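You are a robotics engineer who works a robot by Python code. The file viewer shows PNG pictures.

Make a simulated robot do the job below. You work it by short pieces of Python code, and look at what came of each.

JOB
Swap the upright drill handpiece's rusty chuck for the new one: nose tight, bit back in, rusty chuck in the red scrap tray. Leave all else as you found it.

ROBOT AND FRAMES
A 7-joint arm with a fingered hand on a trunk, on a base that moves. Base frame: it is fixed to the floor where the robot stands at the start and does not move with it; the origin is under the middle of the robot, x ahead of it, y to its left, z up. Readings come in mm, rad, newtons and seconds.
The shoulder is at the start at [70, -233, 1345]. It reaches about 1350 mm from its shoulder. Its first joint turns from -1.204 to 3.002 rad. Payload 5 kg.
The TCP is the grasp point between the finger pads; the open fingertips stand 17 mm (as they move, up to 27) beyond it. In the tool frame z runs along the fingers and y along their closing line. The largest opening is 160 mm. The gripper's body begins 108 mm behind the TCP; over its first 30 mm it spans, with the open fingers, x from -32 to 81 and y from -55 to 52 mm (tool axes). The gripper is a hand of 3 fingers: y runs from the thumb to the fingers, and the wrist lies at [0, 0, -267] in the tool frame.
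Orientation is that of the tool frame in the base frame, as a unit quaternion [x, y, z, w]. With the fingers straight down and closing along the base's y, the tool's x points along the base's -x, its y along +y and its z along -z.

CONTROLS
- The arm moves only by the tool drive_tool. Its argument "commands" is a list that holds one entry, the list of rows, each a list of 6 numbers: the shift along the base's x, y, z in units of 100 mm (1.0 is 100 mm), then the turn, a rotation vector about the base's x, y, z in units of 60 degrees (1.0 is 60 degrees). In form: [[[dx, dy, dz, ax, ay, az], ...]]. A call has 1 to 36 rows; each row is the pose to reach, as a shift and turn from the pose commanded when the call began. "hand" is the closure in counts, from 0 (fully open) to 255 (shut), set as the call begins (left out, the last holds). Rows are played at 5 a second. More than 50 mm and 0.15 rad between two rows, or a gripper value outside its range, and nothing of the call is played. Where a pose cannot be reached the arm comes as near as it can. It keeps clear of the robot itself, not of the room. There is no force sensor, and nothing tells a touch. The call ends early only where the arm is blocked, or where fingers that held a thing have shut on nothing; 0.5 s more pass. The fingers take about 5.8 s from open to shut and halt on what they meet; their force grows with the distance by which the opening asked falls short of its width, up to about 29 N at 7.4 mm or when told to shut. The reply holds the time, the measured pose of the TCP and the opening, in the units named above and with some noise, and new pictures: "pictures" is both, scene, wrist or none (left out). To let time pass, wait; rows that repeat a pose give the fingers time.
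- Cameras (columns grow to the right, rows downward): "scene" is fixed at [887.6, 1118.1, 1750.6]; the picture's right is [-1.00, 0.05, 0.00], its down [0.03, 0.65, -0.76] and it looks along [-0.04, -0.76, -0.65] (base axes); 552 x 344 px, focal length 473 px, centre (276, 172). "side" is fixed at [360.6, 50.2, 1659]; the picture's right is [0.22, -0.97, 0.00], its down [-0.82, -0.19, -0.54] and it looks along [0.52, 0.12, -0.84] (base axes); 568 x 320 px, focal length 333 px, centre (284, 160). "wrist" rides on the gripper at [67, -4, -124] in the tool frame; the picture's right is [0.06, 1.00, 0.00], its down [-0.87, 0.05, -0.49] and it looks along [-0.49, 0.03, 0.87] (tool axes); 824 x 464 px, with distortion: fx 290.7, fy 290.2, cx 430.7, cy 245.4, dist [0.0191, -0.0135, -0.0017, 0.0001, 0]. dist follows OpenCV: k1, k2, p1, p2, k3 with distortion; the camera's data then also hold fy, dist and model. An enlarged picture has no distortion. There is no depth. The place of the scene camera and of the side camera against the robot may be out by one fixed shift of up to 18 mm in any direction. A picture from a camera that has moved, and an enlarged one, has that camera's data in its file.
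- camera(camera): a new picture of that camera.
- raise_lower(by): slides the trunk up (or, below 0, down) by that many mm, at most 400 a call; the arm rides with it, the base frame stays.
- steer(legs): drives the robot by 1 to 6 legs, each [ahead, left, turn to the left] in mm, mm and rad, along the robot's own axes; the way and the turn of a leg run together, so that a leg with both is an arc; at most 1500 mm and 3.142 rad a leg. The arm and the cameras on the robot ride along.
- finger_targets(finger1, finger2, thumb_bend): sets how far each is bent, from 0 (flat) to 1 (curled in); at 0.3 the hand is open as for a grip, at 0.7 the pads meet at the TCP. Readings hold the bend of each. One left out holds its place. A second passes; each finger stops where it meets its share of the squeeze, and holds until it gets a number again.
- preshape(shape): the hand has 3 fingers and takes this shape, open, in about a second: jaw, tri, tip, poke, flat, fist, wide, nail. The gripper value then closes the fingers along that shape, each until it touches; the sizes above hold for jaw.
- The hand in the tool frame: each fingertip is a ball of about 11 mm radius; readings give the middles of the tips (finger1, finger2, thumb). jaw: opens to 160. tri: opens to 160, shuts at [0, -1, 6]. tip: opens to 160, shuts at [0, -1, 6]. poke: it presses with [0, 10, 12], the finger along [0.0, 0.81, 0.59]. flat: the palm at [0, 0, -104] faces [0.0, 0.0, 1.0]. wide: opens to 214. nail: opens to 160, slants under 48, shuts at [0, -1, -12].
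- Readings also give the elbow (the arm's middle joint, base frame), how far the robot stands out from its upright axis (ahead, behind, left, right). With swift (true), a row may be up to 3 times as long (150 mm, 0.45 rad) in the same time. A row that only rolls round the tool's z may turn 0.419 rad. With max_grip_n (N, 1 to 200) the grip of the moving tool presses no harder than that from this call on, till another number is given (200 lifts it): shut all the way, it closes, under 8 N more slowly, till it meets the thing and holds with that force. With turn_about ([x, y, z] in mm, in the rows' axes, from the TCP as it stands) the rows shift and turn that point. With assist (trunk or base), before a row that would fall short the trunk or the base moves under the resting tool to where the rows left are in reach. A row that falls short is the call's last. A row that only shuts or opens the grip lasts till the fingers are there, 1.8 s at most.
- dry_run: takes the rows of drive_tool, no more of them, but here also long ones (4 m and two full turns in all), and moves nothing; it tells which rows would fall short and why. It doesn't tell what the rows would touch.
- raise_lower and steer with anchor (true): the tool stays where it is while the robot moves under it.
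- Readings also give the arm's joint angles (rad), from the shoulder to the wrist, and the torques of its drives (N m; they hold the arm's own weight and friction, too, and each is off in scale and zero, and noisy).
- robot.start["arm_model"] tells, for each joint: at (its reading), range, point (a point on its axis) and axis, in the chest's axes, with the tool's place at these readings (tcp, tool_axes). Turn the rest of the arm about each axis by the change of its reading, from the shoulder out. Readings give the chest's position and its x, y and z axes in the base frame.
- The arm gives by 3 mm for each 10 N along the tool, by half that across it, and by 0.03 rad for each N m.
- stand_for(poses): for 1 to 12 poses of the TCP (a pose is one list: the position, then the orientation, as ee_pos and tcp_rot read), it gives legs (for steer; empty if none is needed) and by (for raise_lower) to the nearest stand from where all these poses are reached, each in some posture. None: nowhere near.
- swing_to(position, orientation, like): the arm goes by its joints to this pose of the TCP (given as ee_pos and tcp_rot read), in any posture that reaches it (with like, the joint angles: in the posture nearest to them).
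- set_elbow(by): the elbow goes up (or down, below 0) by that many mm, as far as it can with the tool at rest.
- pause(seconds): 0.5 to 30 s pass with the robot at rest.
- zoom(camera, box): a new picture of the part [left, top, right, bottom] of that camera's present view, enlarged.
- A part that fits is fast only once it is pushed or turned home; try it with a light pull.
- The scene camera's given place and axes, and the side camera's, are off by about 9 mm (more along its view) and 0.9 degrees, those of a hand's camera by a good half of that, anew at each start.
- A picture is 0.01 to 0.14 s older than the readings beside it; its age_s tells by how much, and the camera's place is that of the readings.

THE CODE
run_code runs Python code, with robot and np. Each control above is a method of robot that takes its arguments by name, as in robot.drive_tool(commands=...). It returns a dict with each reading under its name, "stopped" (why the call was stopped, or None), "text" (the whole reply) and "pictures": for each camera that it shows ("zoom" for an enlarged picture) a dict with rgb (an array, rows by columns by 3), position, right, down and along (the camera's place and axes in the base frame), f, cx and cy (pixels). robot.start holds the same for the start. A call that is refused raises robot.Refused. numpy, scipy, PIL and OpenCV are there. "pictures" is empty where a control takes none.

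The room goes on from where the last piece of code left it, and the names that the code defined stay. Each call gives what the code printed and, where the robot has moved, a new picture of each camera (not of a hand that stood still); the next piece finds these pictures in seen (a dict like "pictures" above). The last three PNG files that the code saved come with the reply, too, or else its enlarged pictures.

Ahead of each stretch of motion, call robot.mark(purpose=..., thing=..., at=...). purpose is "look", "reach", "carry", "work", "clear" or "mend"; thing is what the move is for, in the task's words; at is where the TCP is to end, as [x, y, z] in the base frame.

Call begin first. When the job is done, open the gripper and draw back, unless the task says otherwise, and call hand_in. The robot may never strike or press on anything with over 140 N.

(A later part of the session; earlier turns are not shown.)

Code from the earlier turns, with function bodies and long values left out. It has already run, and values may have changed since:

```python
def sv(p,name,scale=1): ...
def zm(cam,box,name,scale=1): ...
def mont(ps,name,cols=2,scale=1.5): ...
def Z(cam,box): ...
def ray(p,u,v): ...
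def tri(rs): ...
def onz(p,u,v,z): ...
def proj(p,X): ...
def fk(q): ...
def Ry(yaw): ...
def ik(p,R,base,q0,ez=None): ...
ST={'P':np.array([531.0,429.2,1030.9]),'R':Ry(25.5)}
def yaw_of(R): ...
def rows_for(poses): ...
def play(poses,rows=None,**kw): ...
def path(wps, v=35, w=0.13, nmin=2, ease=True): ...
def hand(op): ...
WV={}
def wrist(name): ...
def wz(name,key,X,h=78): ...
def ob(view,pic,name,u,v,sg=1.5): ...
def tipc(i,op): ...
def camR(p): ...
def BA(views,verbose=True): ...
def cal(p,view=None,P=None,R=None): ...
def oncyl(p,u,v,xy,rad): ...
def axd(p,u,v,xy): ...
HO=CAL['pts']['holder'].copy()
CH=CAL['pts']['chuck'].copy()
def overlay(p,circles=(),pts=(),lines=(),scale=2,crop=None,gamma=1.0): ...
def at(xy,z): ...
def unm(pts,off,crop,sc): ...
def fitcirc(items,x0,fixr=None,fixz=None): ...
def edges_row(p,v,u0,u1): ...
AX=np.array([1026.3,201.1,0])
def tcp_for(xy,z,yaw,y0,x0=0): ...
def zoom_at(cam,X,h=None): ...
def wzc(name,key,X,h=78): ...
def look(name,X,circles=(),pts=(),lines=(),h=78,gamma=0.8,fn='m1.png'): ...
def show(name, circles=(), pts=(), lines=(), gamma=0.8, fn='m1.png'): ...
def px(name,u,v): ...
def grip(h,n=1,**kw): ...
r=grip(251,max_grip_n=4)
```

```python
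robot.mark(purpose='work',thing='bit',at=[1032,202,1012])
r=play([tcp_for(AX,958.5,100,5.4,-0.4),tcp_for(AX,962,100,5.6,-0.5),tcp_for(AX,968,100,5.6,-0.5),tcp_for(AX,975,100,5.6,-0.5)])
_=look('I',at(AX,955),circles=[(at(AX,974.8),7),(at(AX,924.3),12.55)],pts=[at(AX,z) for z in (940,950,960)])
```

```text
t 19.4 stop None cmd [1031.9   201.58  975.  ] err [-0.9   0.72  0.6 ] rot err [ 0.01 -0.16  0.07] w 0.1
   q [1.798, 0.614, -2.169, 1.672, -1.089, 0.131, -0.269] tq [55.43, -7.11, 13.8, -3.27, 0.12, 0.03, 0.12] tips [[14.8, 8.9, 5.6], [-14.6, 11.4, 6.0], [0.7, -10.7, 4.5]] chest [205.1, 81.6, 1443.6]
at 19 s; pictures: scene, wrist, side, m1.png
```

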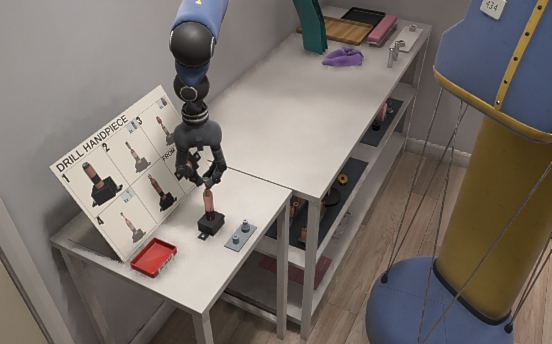

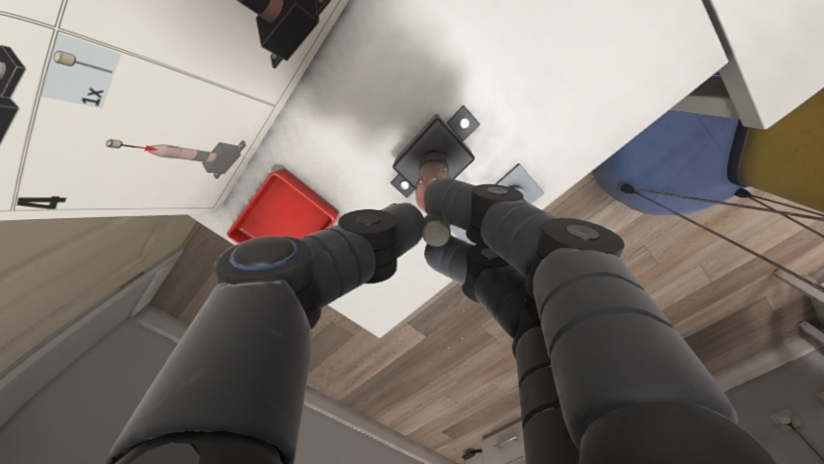

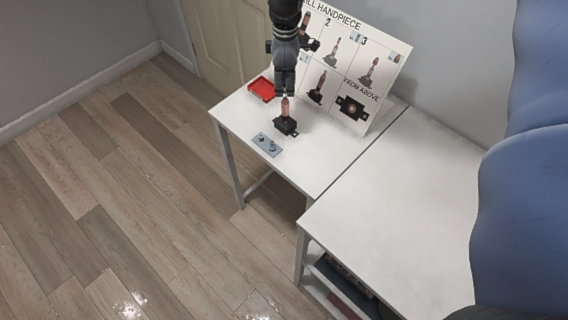

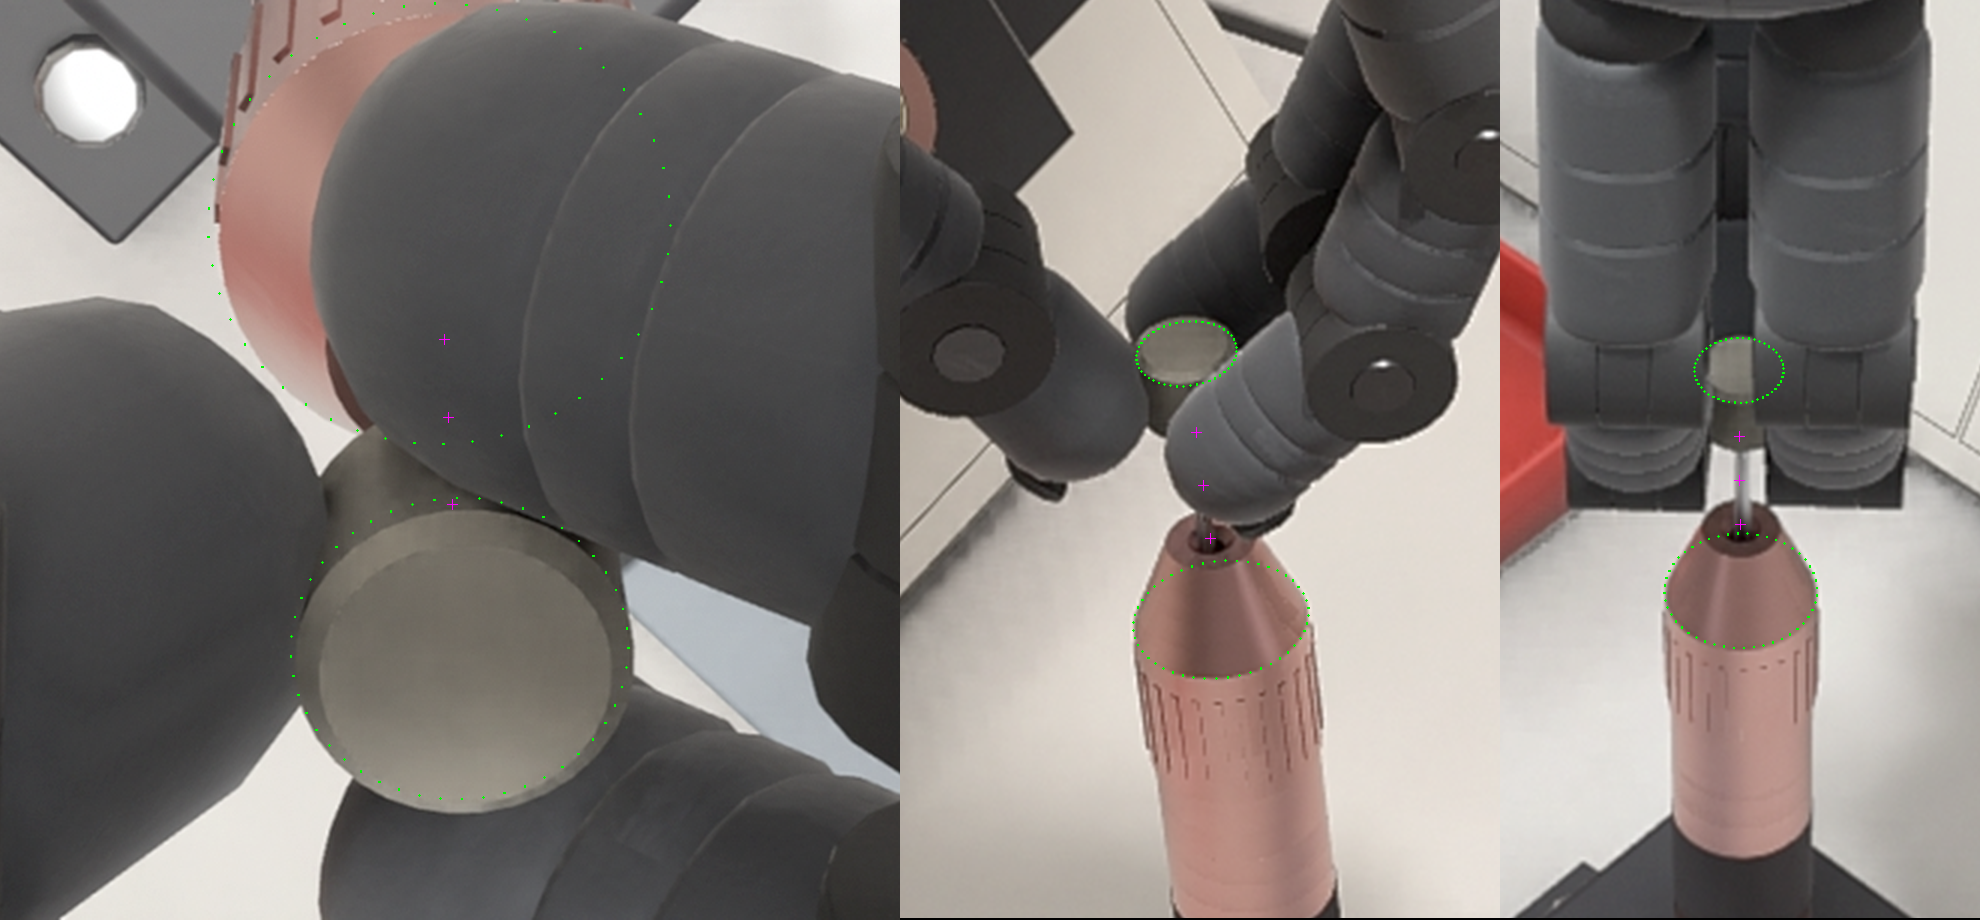

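```python
r=play([tcp_for(AX,z,100,5.6,-0.5) for z in (980,988,997,1005)])
_=look('J',at(AX,975),circles=[(at(AX,1004.8),7),(at(AX,924.3),12.55),(at(AX,939.5),6.5)],pts=[at(AX,z) for z in (950,960,970,980)])
```

```text
t 20.6 stop None cmd [1031.9   201.58 1005.  ] err [-1.4   0.02  1.1 ] rot err [ 0.01 -0.16  0.07] w 0.1
   q [1.831, 0.623, -2.154, 1.686, -1.124, 0.154, -0.265] tq [54.38, -7.0, 15.16, -3.71, 0.1, 0.03, 0.11] tips [[14.8, 8.9, 5.6], [-14.6, 11.4, 6.0], [0.7, -10.7, 4.5]] chest [205.1, 81.5, 1443.6]
at 21 s; pictures: scene, wrist, side, m1.png
```

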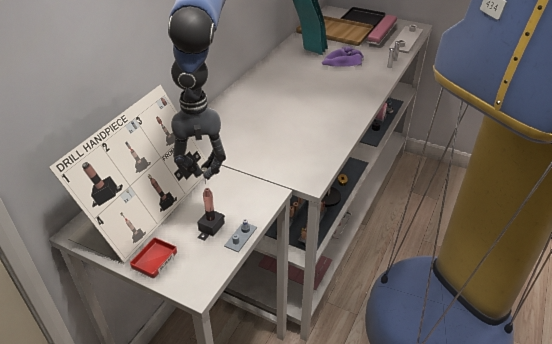

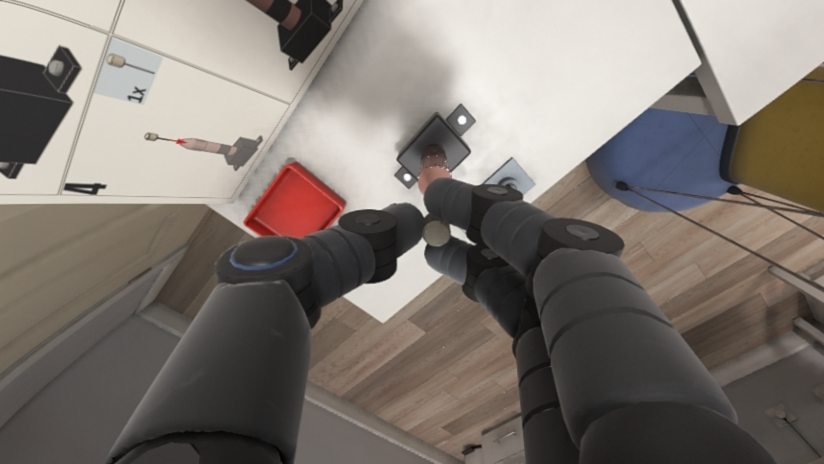

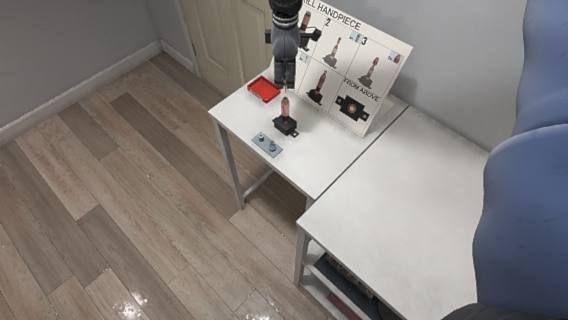

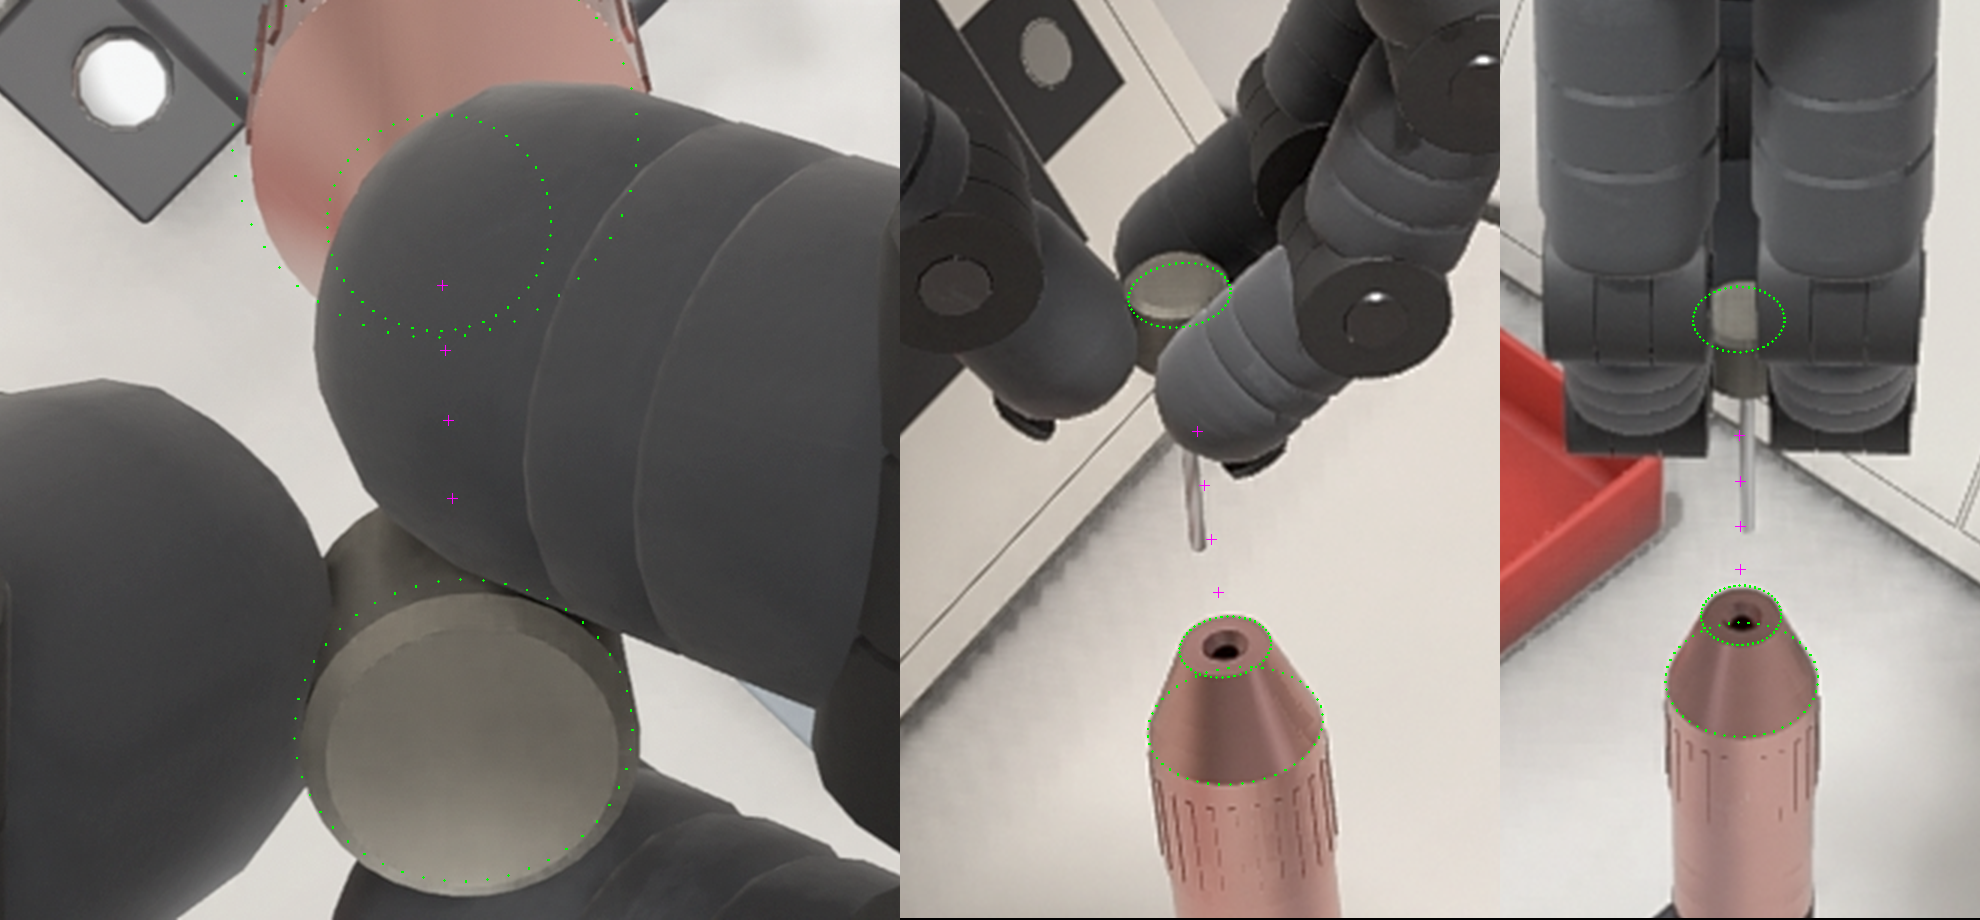

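```python
def tri2(name,*uv):
    X,e=tri([ray(*px(name,u,v)) for u,v in uv]);return X,e
def intool(name,X): return WV[name]['R'].inv().apply(X-WV[name]['P'])
tip,e=tri2('J',(1199,547),(1748,528));print(tip,e,intool('J',tip))
top,e=tri2('J',(1176,284),(1742,312));print(top,e,intool('J',top))
print(tri2('J',(1224.5,645),(1741,615)))
tt=intool('J',tip)+[0,0.5,0]
T=tcp_for(HO,880,100,tt[1],tt[0])
robot.mark(purpose='carry',thing='bit',at=[float(T[0][0]),float(T[0][1]),855])
r=play(path([((1000,233,1000),Ry(100)),((972,259,965),Ry(100)),(at(T[0],920),Ry(100)),T],v=22))
_=look('K',at(HO,840),circles=[(HO,9),(HO,3.75)],pts=[at(HO,z) for z in (833,845,855)])
wzc('K','wide',at(HO,810),h=200);
```

```text
[1028.24  200.28  957.84] [0.06, 0.06] [ 0.65  3.83 47.16]
[1026.6   200.59 1006.29] [0.11, 0.11] [ 0.05  5.4  -1.29]
(array([1026.29,  201.06,  939.72]), [0.12, 0.12])
t 23.0 stop None cmd [963.27 265.45 880.  ] err [ 0.33  1.35 -1.2 ] rot err [-0.16 -0.01  0.07] w 0.1
   q [1.66, 0.496, -2.161, 1.672, -1.021, 0.021, -0.145] tq [58.0, -3.32, 14.32, -1.12, 0.19, -0.05, 0.1] tips [[14.8, 8.9, 5.6], [-14.6, 11.4, 6.0], [0.7, -10.7, 4.5]] chest [204.3, 82.3, 1442.2]
at 23 s; pictures: scene, wrist, side, m1.png
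```

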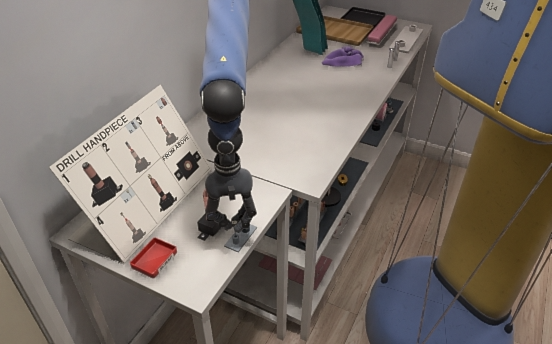

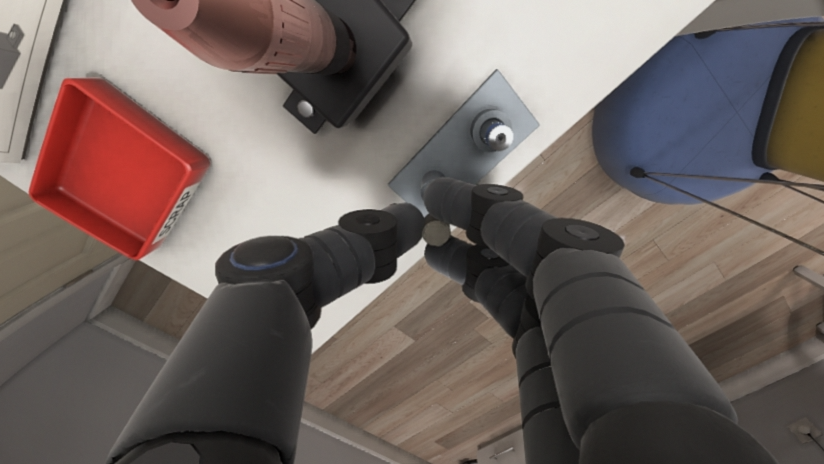

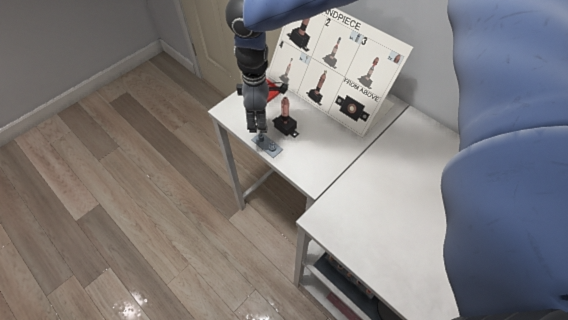

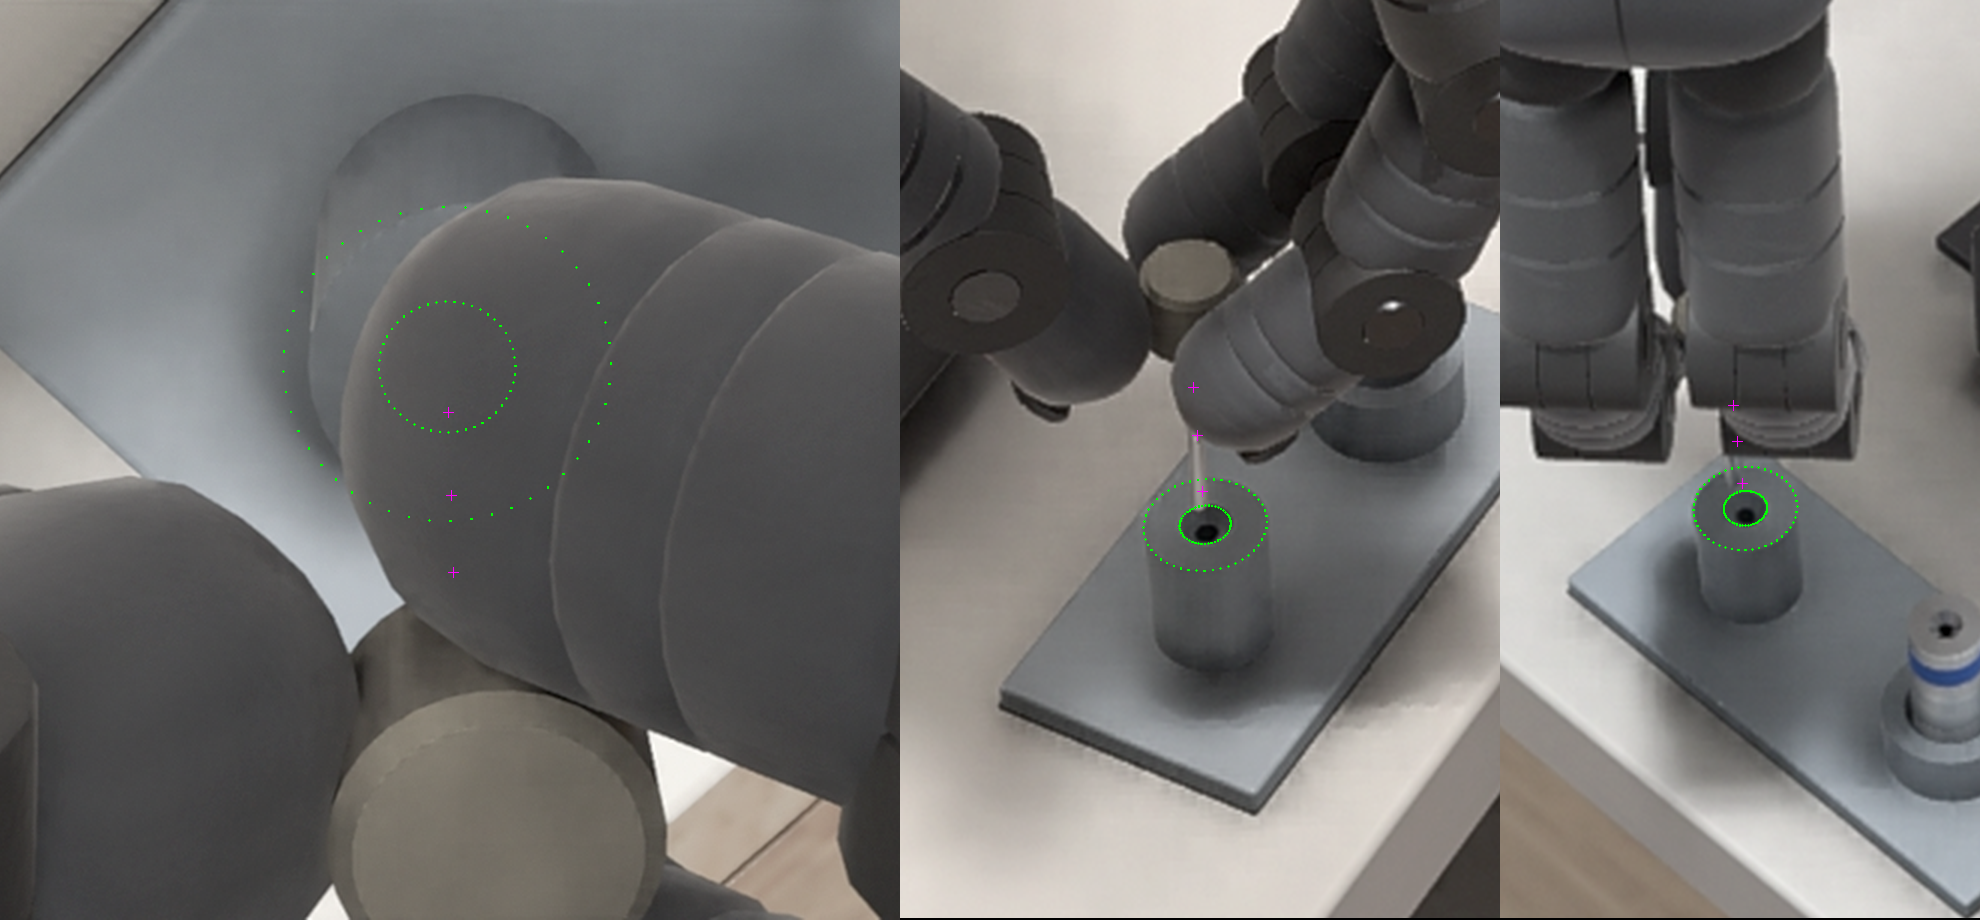

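```python
def avgz(cam,X,n=4):
    ps=[zoom_at(cam,X) for _ in range(n)];p=dict(ps[0]);p['rgb']=np.mean([q['rgb'] for q in ps],0);return p
def big(X,pts=(),circles=(),half=45,fn='m2.png',gamma=0.8):
    # two panels, 900 px each
    out=[];global BG;BG=[]
    for cam in ('scene','side'):
        p=avgz(cam,X);u,v=np.round(proj(p,X)).astype(int);cr=(u-half,v-half,u+half,v+half);sc=450/half
        sub=p['rgb'][cr[1]:cr[3],cr[0]:cr[2]];lo,hi=np.percentile(sub,[0.5,99.5]);q=dict(p);q['rgb']=np.clip((p['rgb']-lo)/(hi-lo),0,1)*255
        out.append(overlay(q,circles,pts,scale=sc,crop=cr,gamma=gamma));BG.append((p,cr,sc))
    mont(out,fn,scale=1)
def bpx(u,v):
    i=int(u>=900);p,cr,sc=BG[i];return p,(u-900*i)/sc+cr[0],v/sc+cr[1]
def btri(a_,b_): return tri([ray(*bpx(*a_)),ray(*bpx(*b_))])
big(at(HO,833),pts=[at(HO,z) for z in (826,833,840)])
print(tri2('K',(1200,506),(1732,480)))
print(tri2('K',(1187,270),(498,858)))
```

```text
(array([959.63, 266.25, 832.54]), [0.18, 0.18])
(array([957.87, 265.59, 880.97]), [0.66, 0.66])
at 23 s; pictures: m2.png
```

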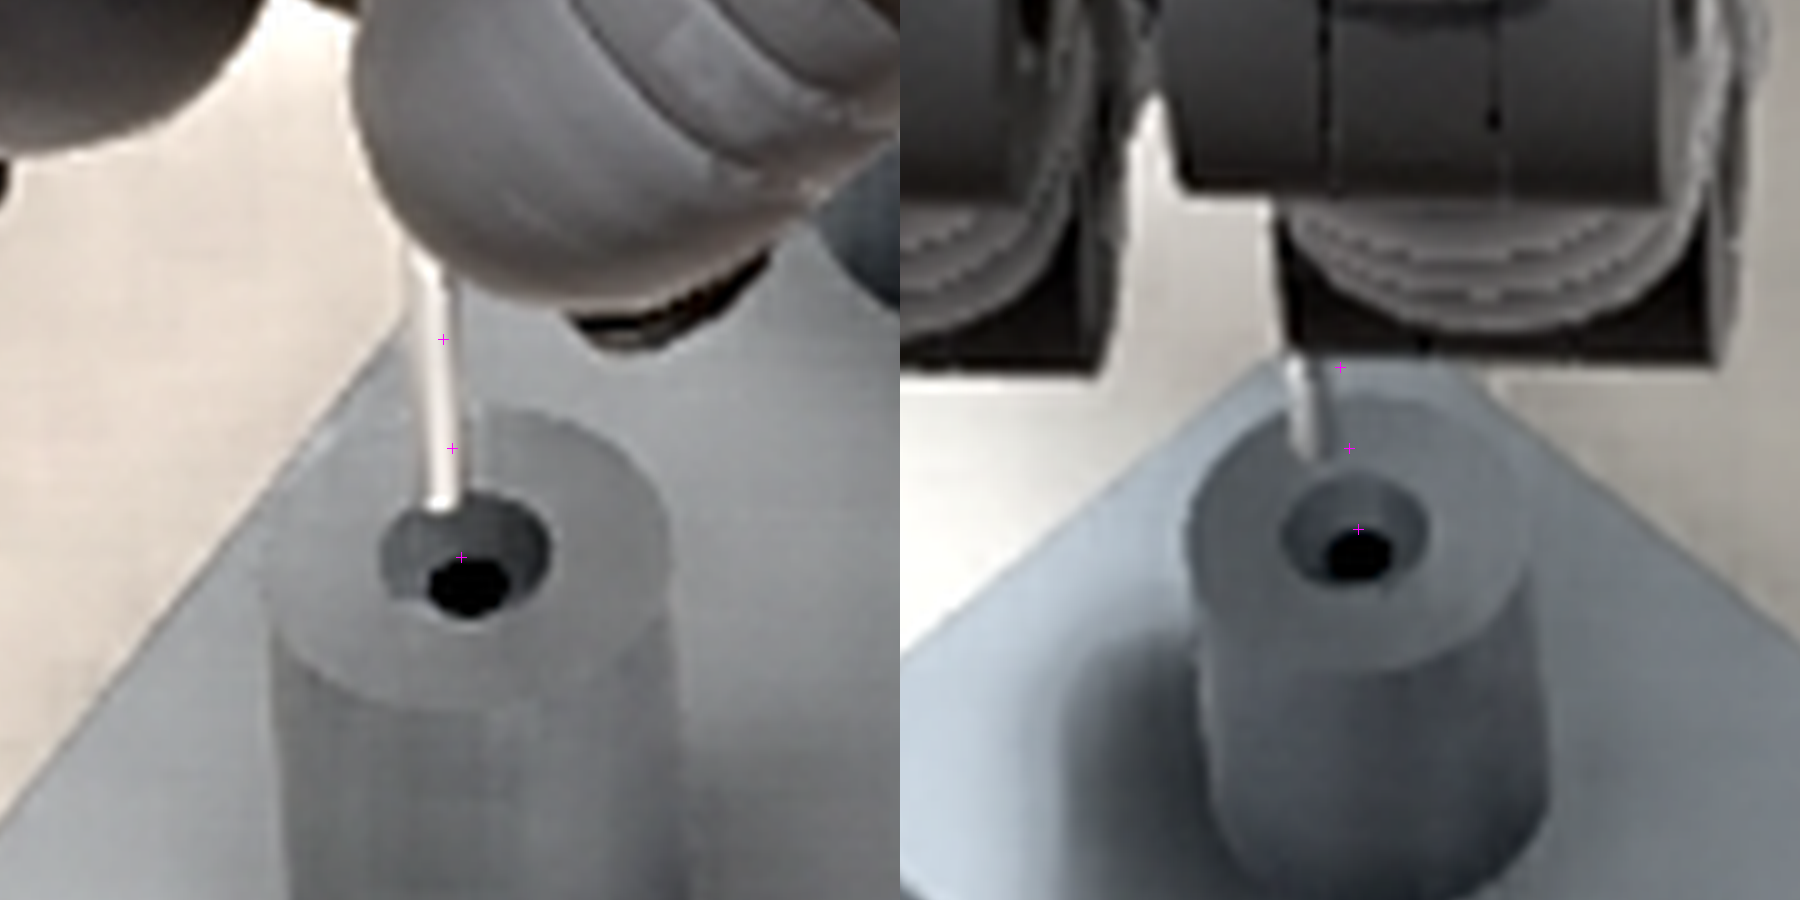

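```python
tip,e=btri((446,495),(1313,447));ho,e2=btri((465,556),(1356,534));print(tip,e,ho,e2)
d=ho-tip;P=ST['P'][:2]+d[:2]
R=Ry(100)
r=play([(at(P,879),R),(at(P,877),R),(at(P,873),R),(at(P,869),R),(at(P+[.2,0],864),R),(at(P+[.4,0],859),R),(at(P+[.6,0.1],855),R)])
_=look('L',at(HO,835),circles=[(HO,9),(at(HO,855),7)])
```

```text
[959.39 266.13 832.27] [0.04, 0.04] [958.9  264.09 826.04] [0.09, 0.09]
t 25.0 stop None cmd [963.38 263.52 855.  ] err [-0.68 -0.32  0.2 ] rot err [-0.   -0.    0.07] w 0.1
   q [1.627, 0.492, -2.166, 1.649, -1.002, 0.0, -0.159] tq [56.76, -2.65, 13.82, -0.38, 0.22, 0.07, 0.09] tips [[14.8, 8.9, 5.6], [-14.6, 11.4, 6.0], [0.7, -10.7, 4.5]] chest [204.1, 82.2, 1442.2]
at 25 s; pictures: scene, wrist, side, m1.png
```

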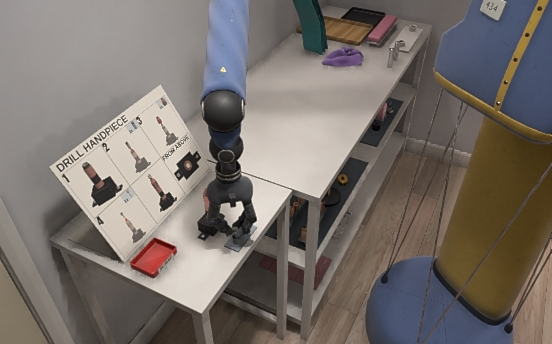

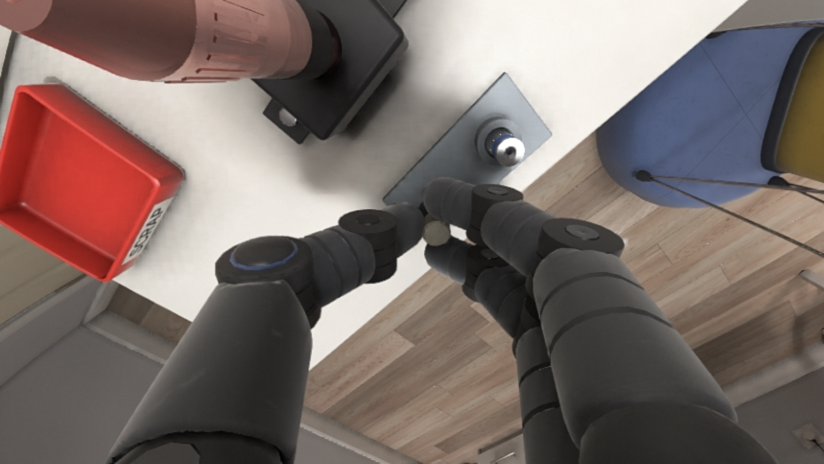

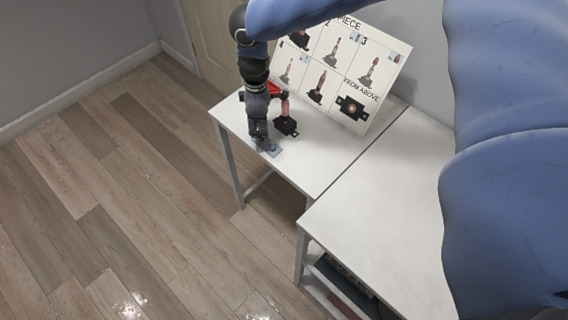

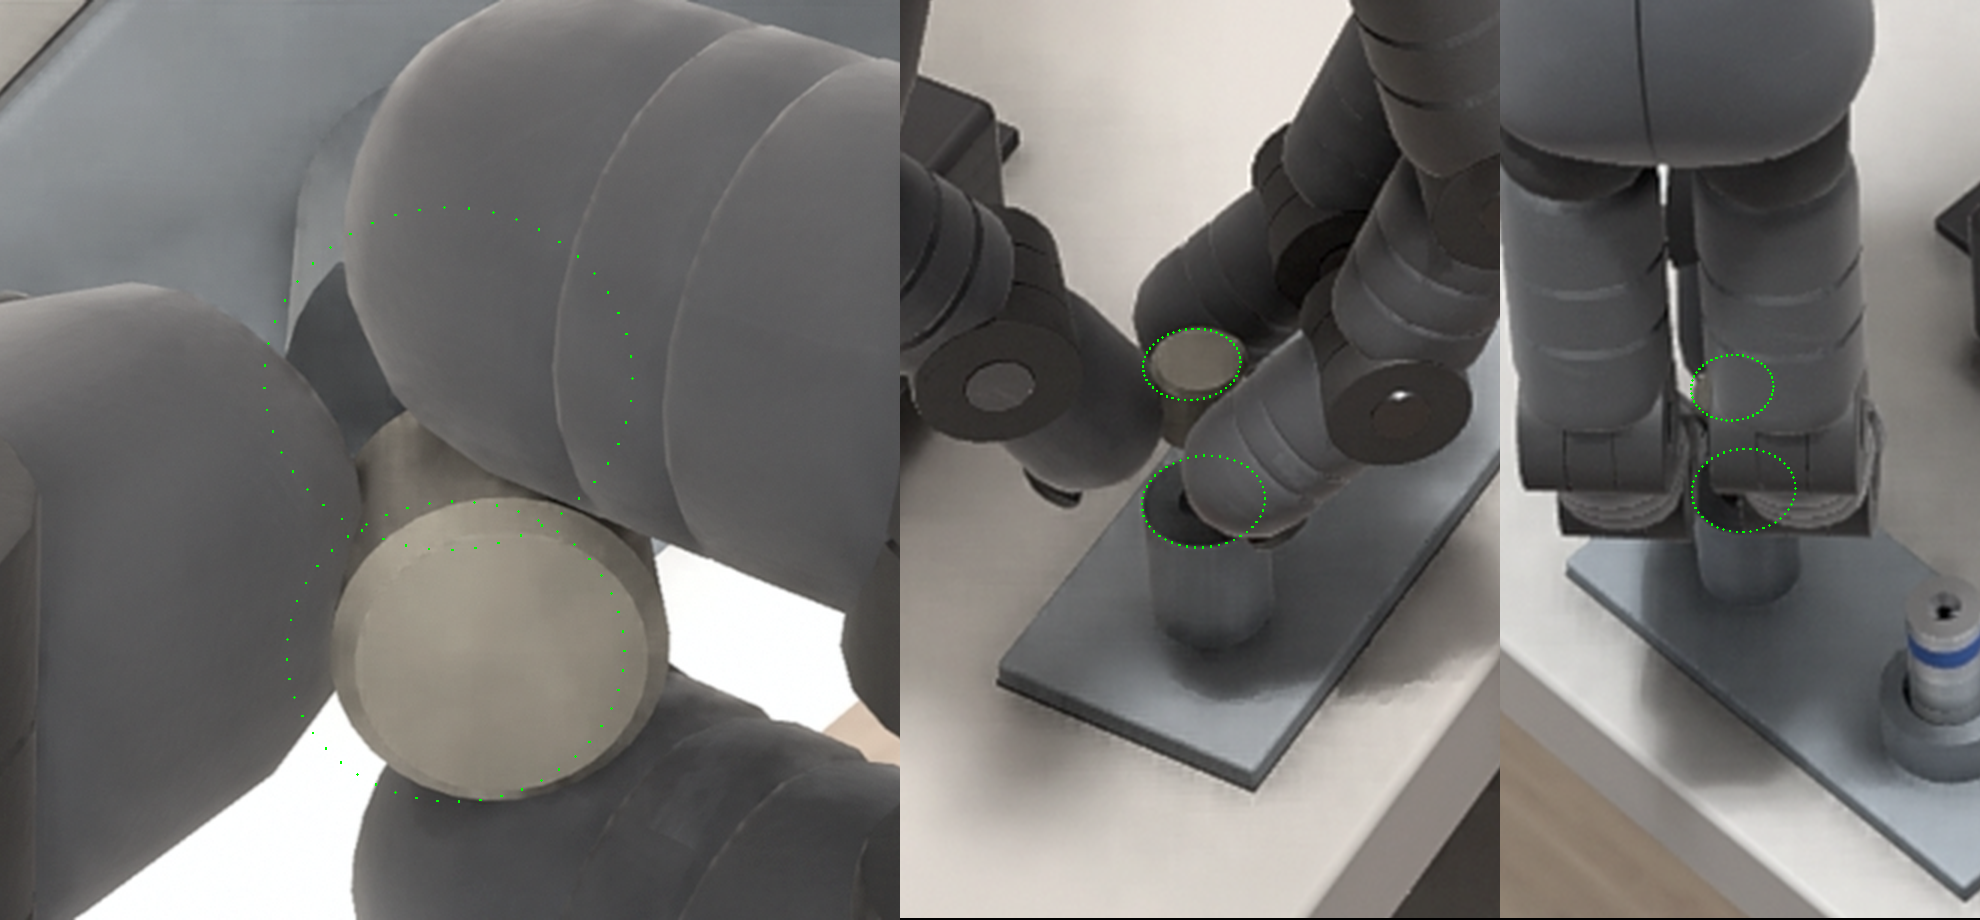

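```python
P_bit_holder=ST['P'].copy()
wzc('L','chuck',CH);wzc('L','wide',at(HO,810),h=220)
robot.mark(purpose='clear',thing='bit',at=[963,263,900])
r=grip(hand(16))
_=look('M',at(HO,840),circles=[(HO,9),(at(HO,851),7)])
```

```text
t 26.0 stop None cmd [963.38 263.52 855.  ] err [-0.68 -0.32  0.2 ] rot err [-0.   -0.    0.07] w 16.4
   q [1.627, 0.492, -2.168, 1.649, -1.002, 0.0, -0.159] tq [57.14, -4.04, 14.03, -0.81, 0.16, -0.07, 0.05] tips [[15.2, 19.2, 6.2], [-15.0, 18.9, 5.9], [-0.2, -20.1, 5.3]] chest [204.2, 82.2, 1442.2]
at 26 s; pictures: scene, wrist, side, m1.png
```

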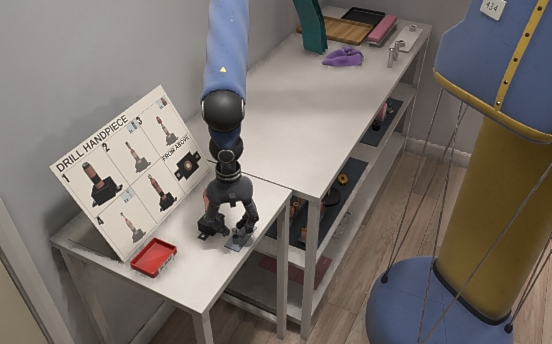

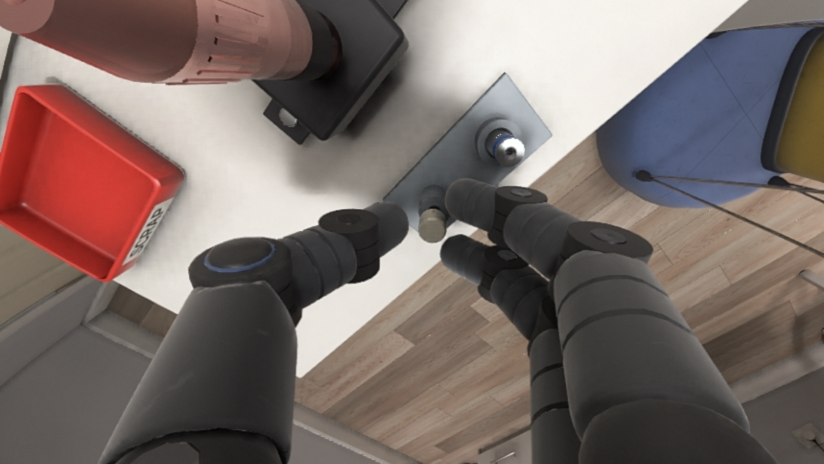

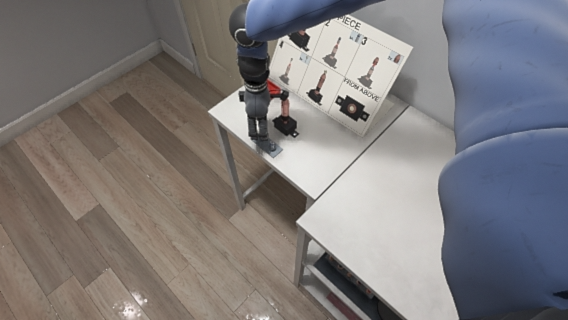

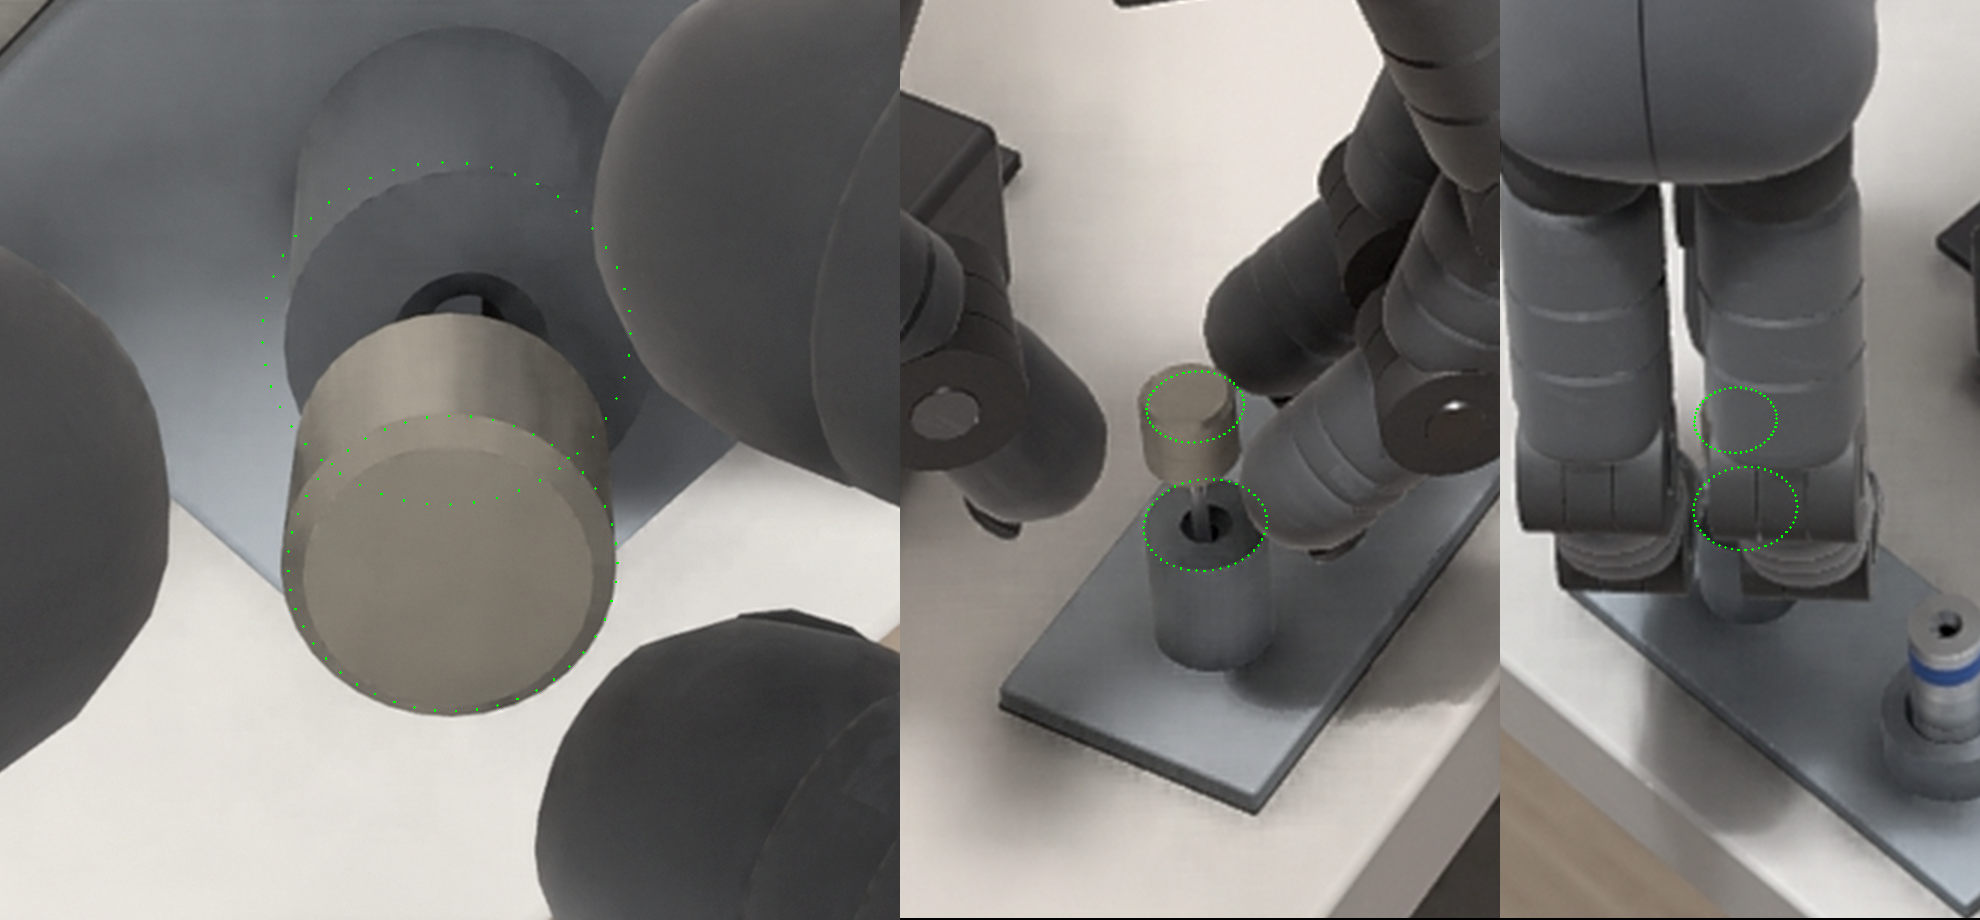

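```python
Y0=-75
T=tcp_for(AX,948,Y0,2.8)
robot.mark(purpose='reach',thing='nose',at=[float(T[0][0]),float(T[0][1]),919.5])
ps=path([(at(ST['P'],890),Ry(100)),((965,262,932),Ry(97)),((977,250,966),Ry(70)),((1003,224,976),Ry(15)),((1022,203,970),Ry(-40)),T],v=25,w=0.14)
print(len(ps),robot.dry_run(commands=[rows_for(ps)])['text'][:60])
r=play(ps,hand=hand(34))
_=look('N',at(AX,928),circles=[(at(AX,924.3),12.55),(at(AX,939.6),6.5),(at(AX,939.6),3.1)])
_=wzc('N','block',at(AX,810),h=130)
```

```text
27 every row is in reach
fingertips at the last pose, as now be
t 32.0 stop None cmd [1023.6   200.38  948.  ] err [-2.    0.42 -0.4 ] rot err [0.21 0.27 0.11] w 34.3
   q [1.58, 0.679, -1.874, 1.642, -1.271, -0.016, 2.709] tq [55.04, -2.17, 16.34, -0.22, 0.11, -0.09, 0.2] tips [[15.1, 28.2, 6.6], [-14.9, 27.6, 4.9], [0.1, -28.6, 5.3]] chest [205.6, 82.9, 1446.7]
at 32 s; pictures: scene, wrist, side, m1.png
```

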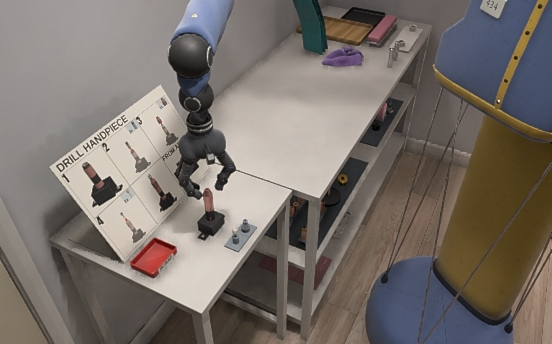

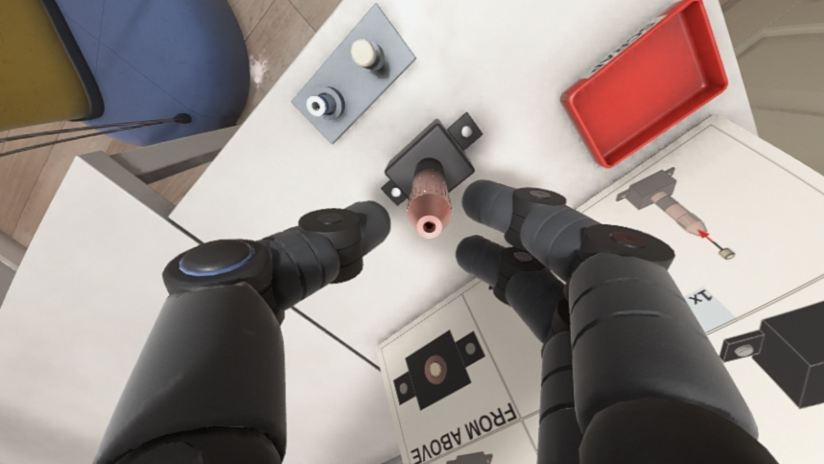

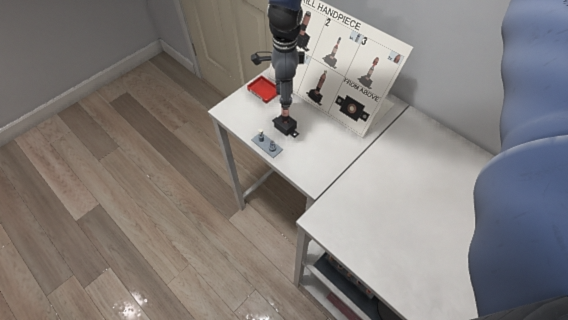

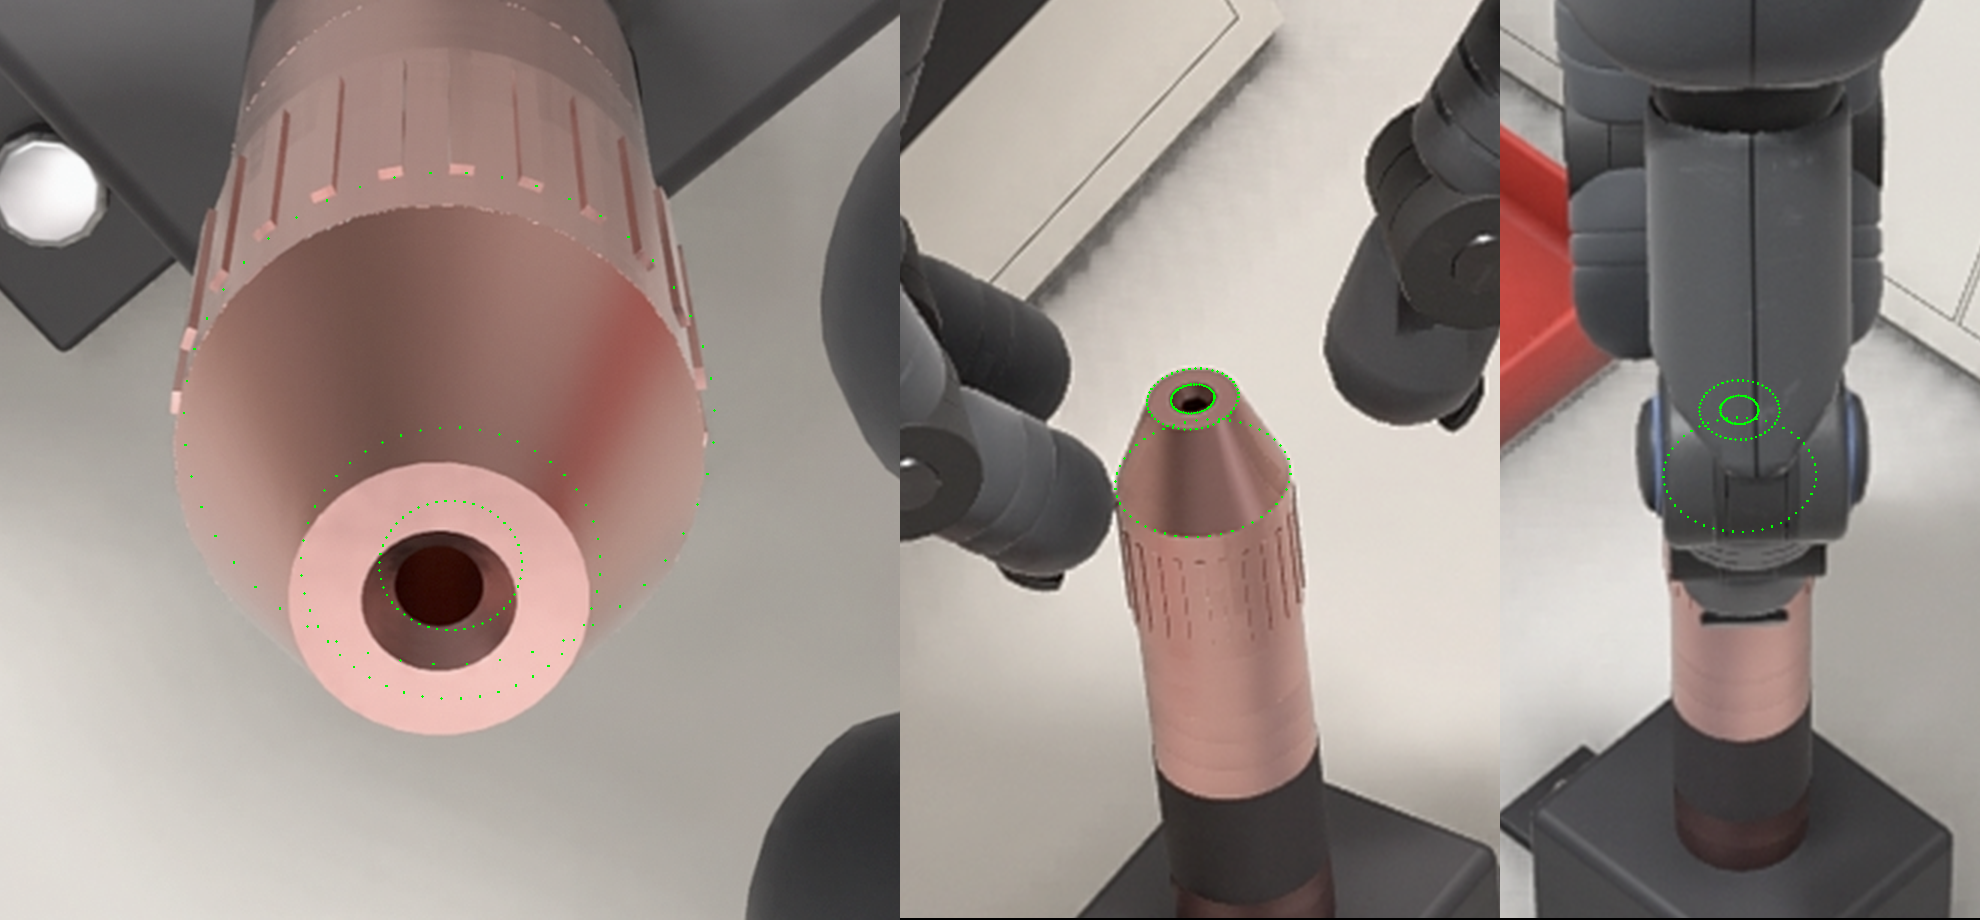

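```python
N_=WV['N']['z']
wzc('N','plate',(946,242,815),h=160);wzc('N','tray',(1172,314,810),h=190)
mont([N_['plate'],N_['block'],WV['K']['z']['wide'],WV['D']['z']['block'],WV['L']['z']['wide'],N_['tray']],'m2.png',scale=1)
```

```text
at 32 s; pictures: m2.png
```

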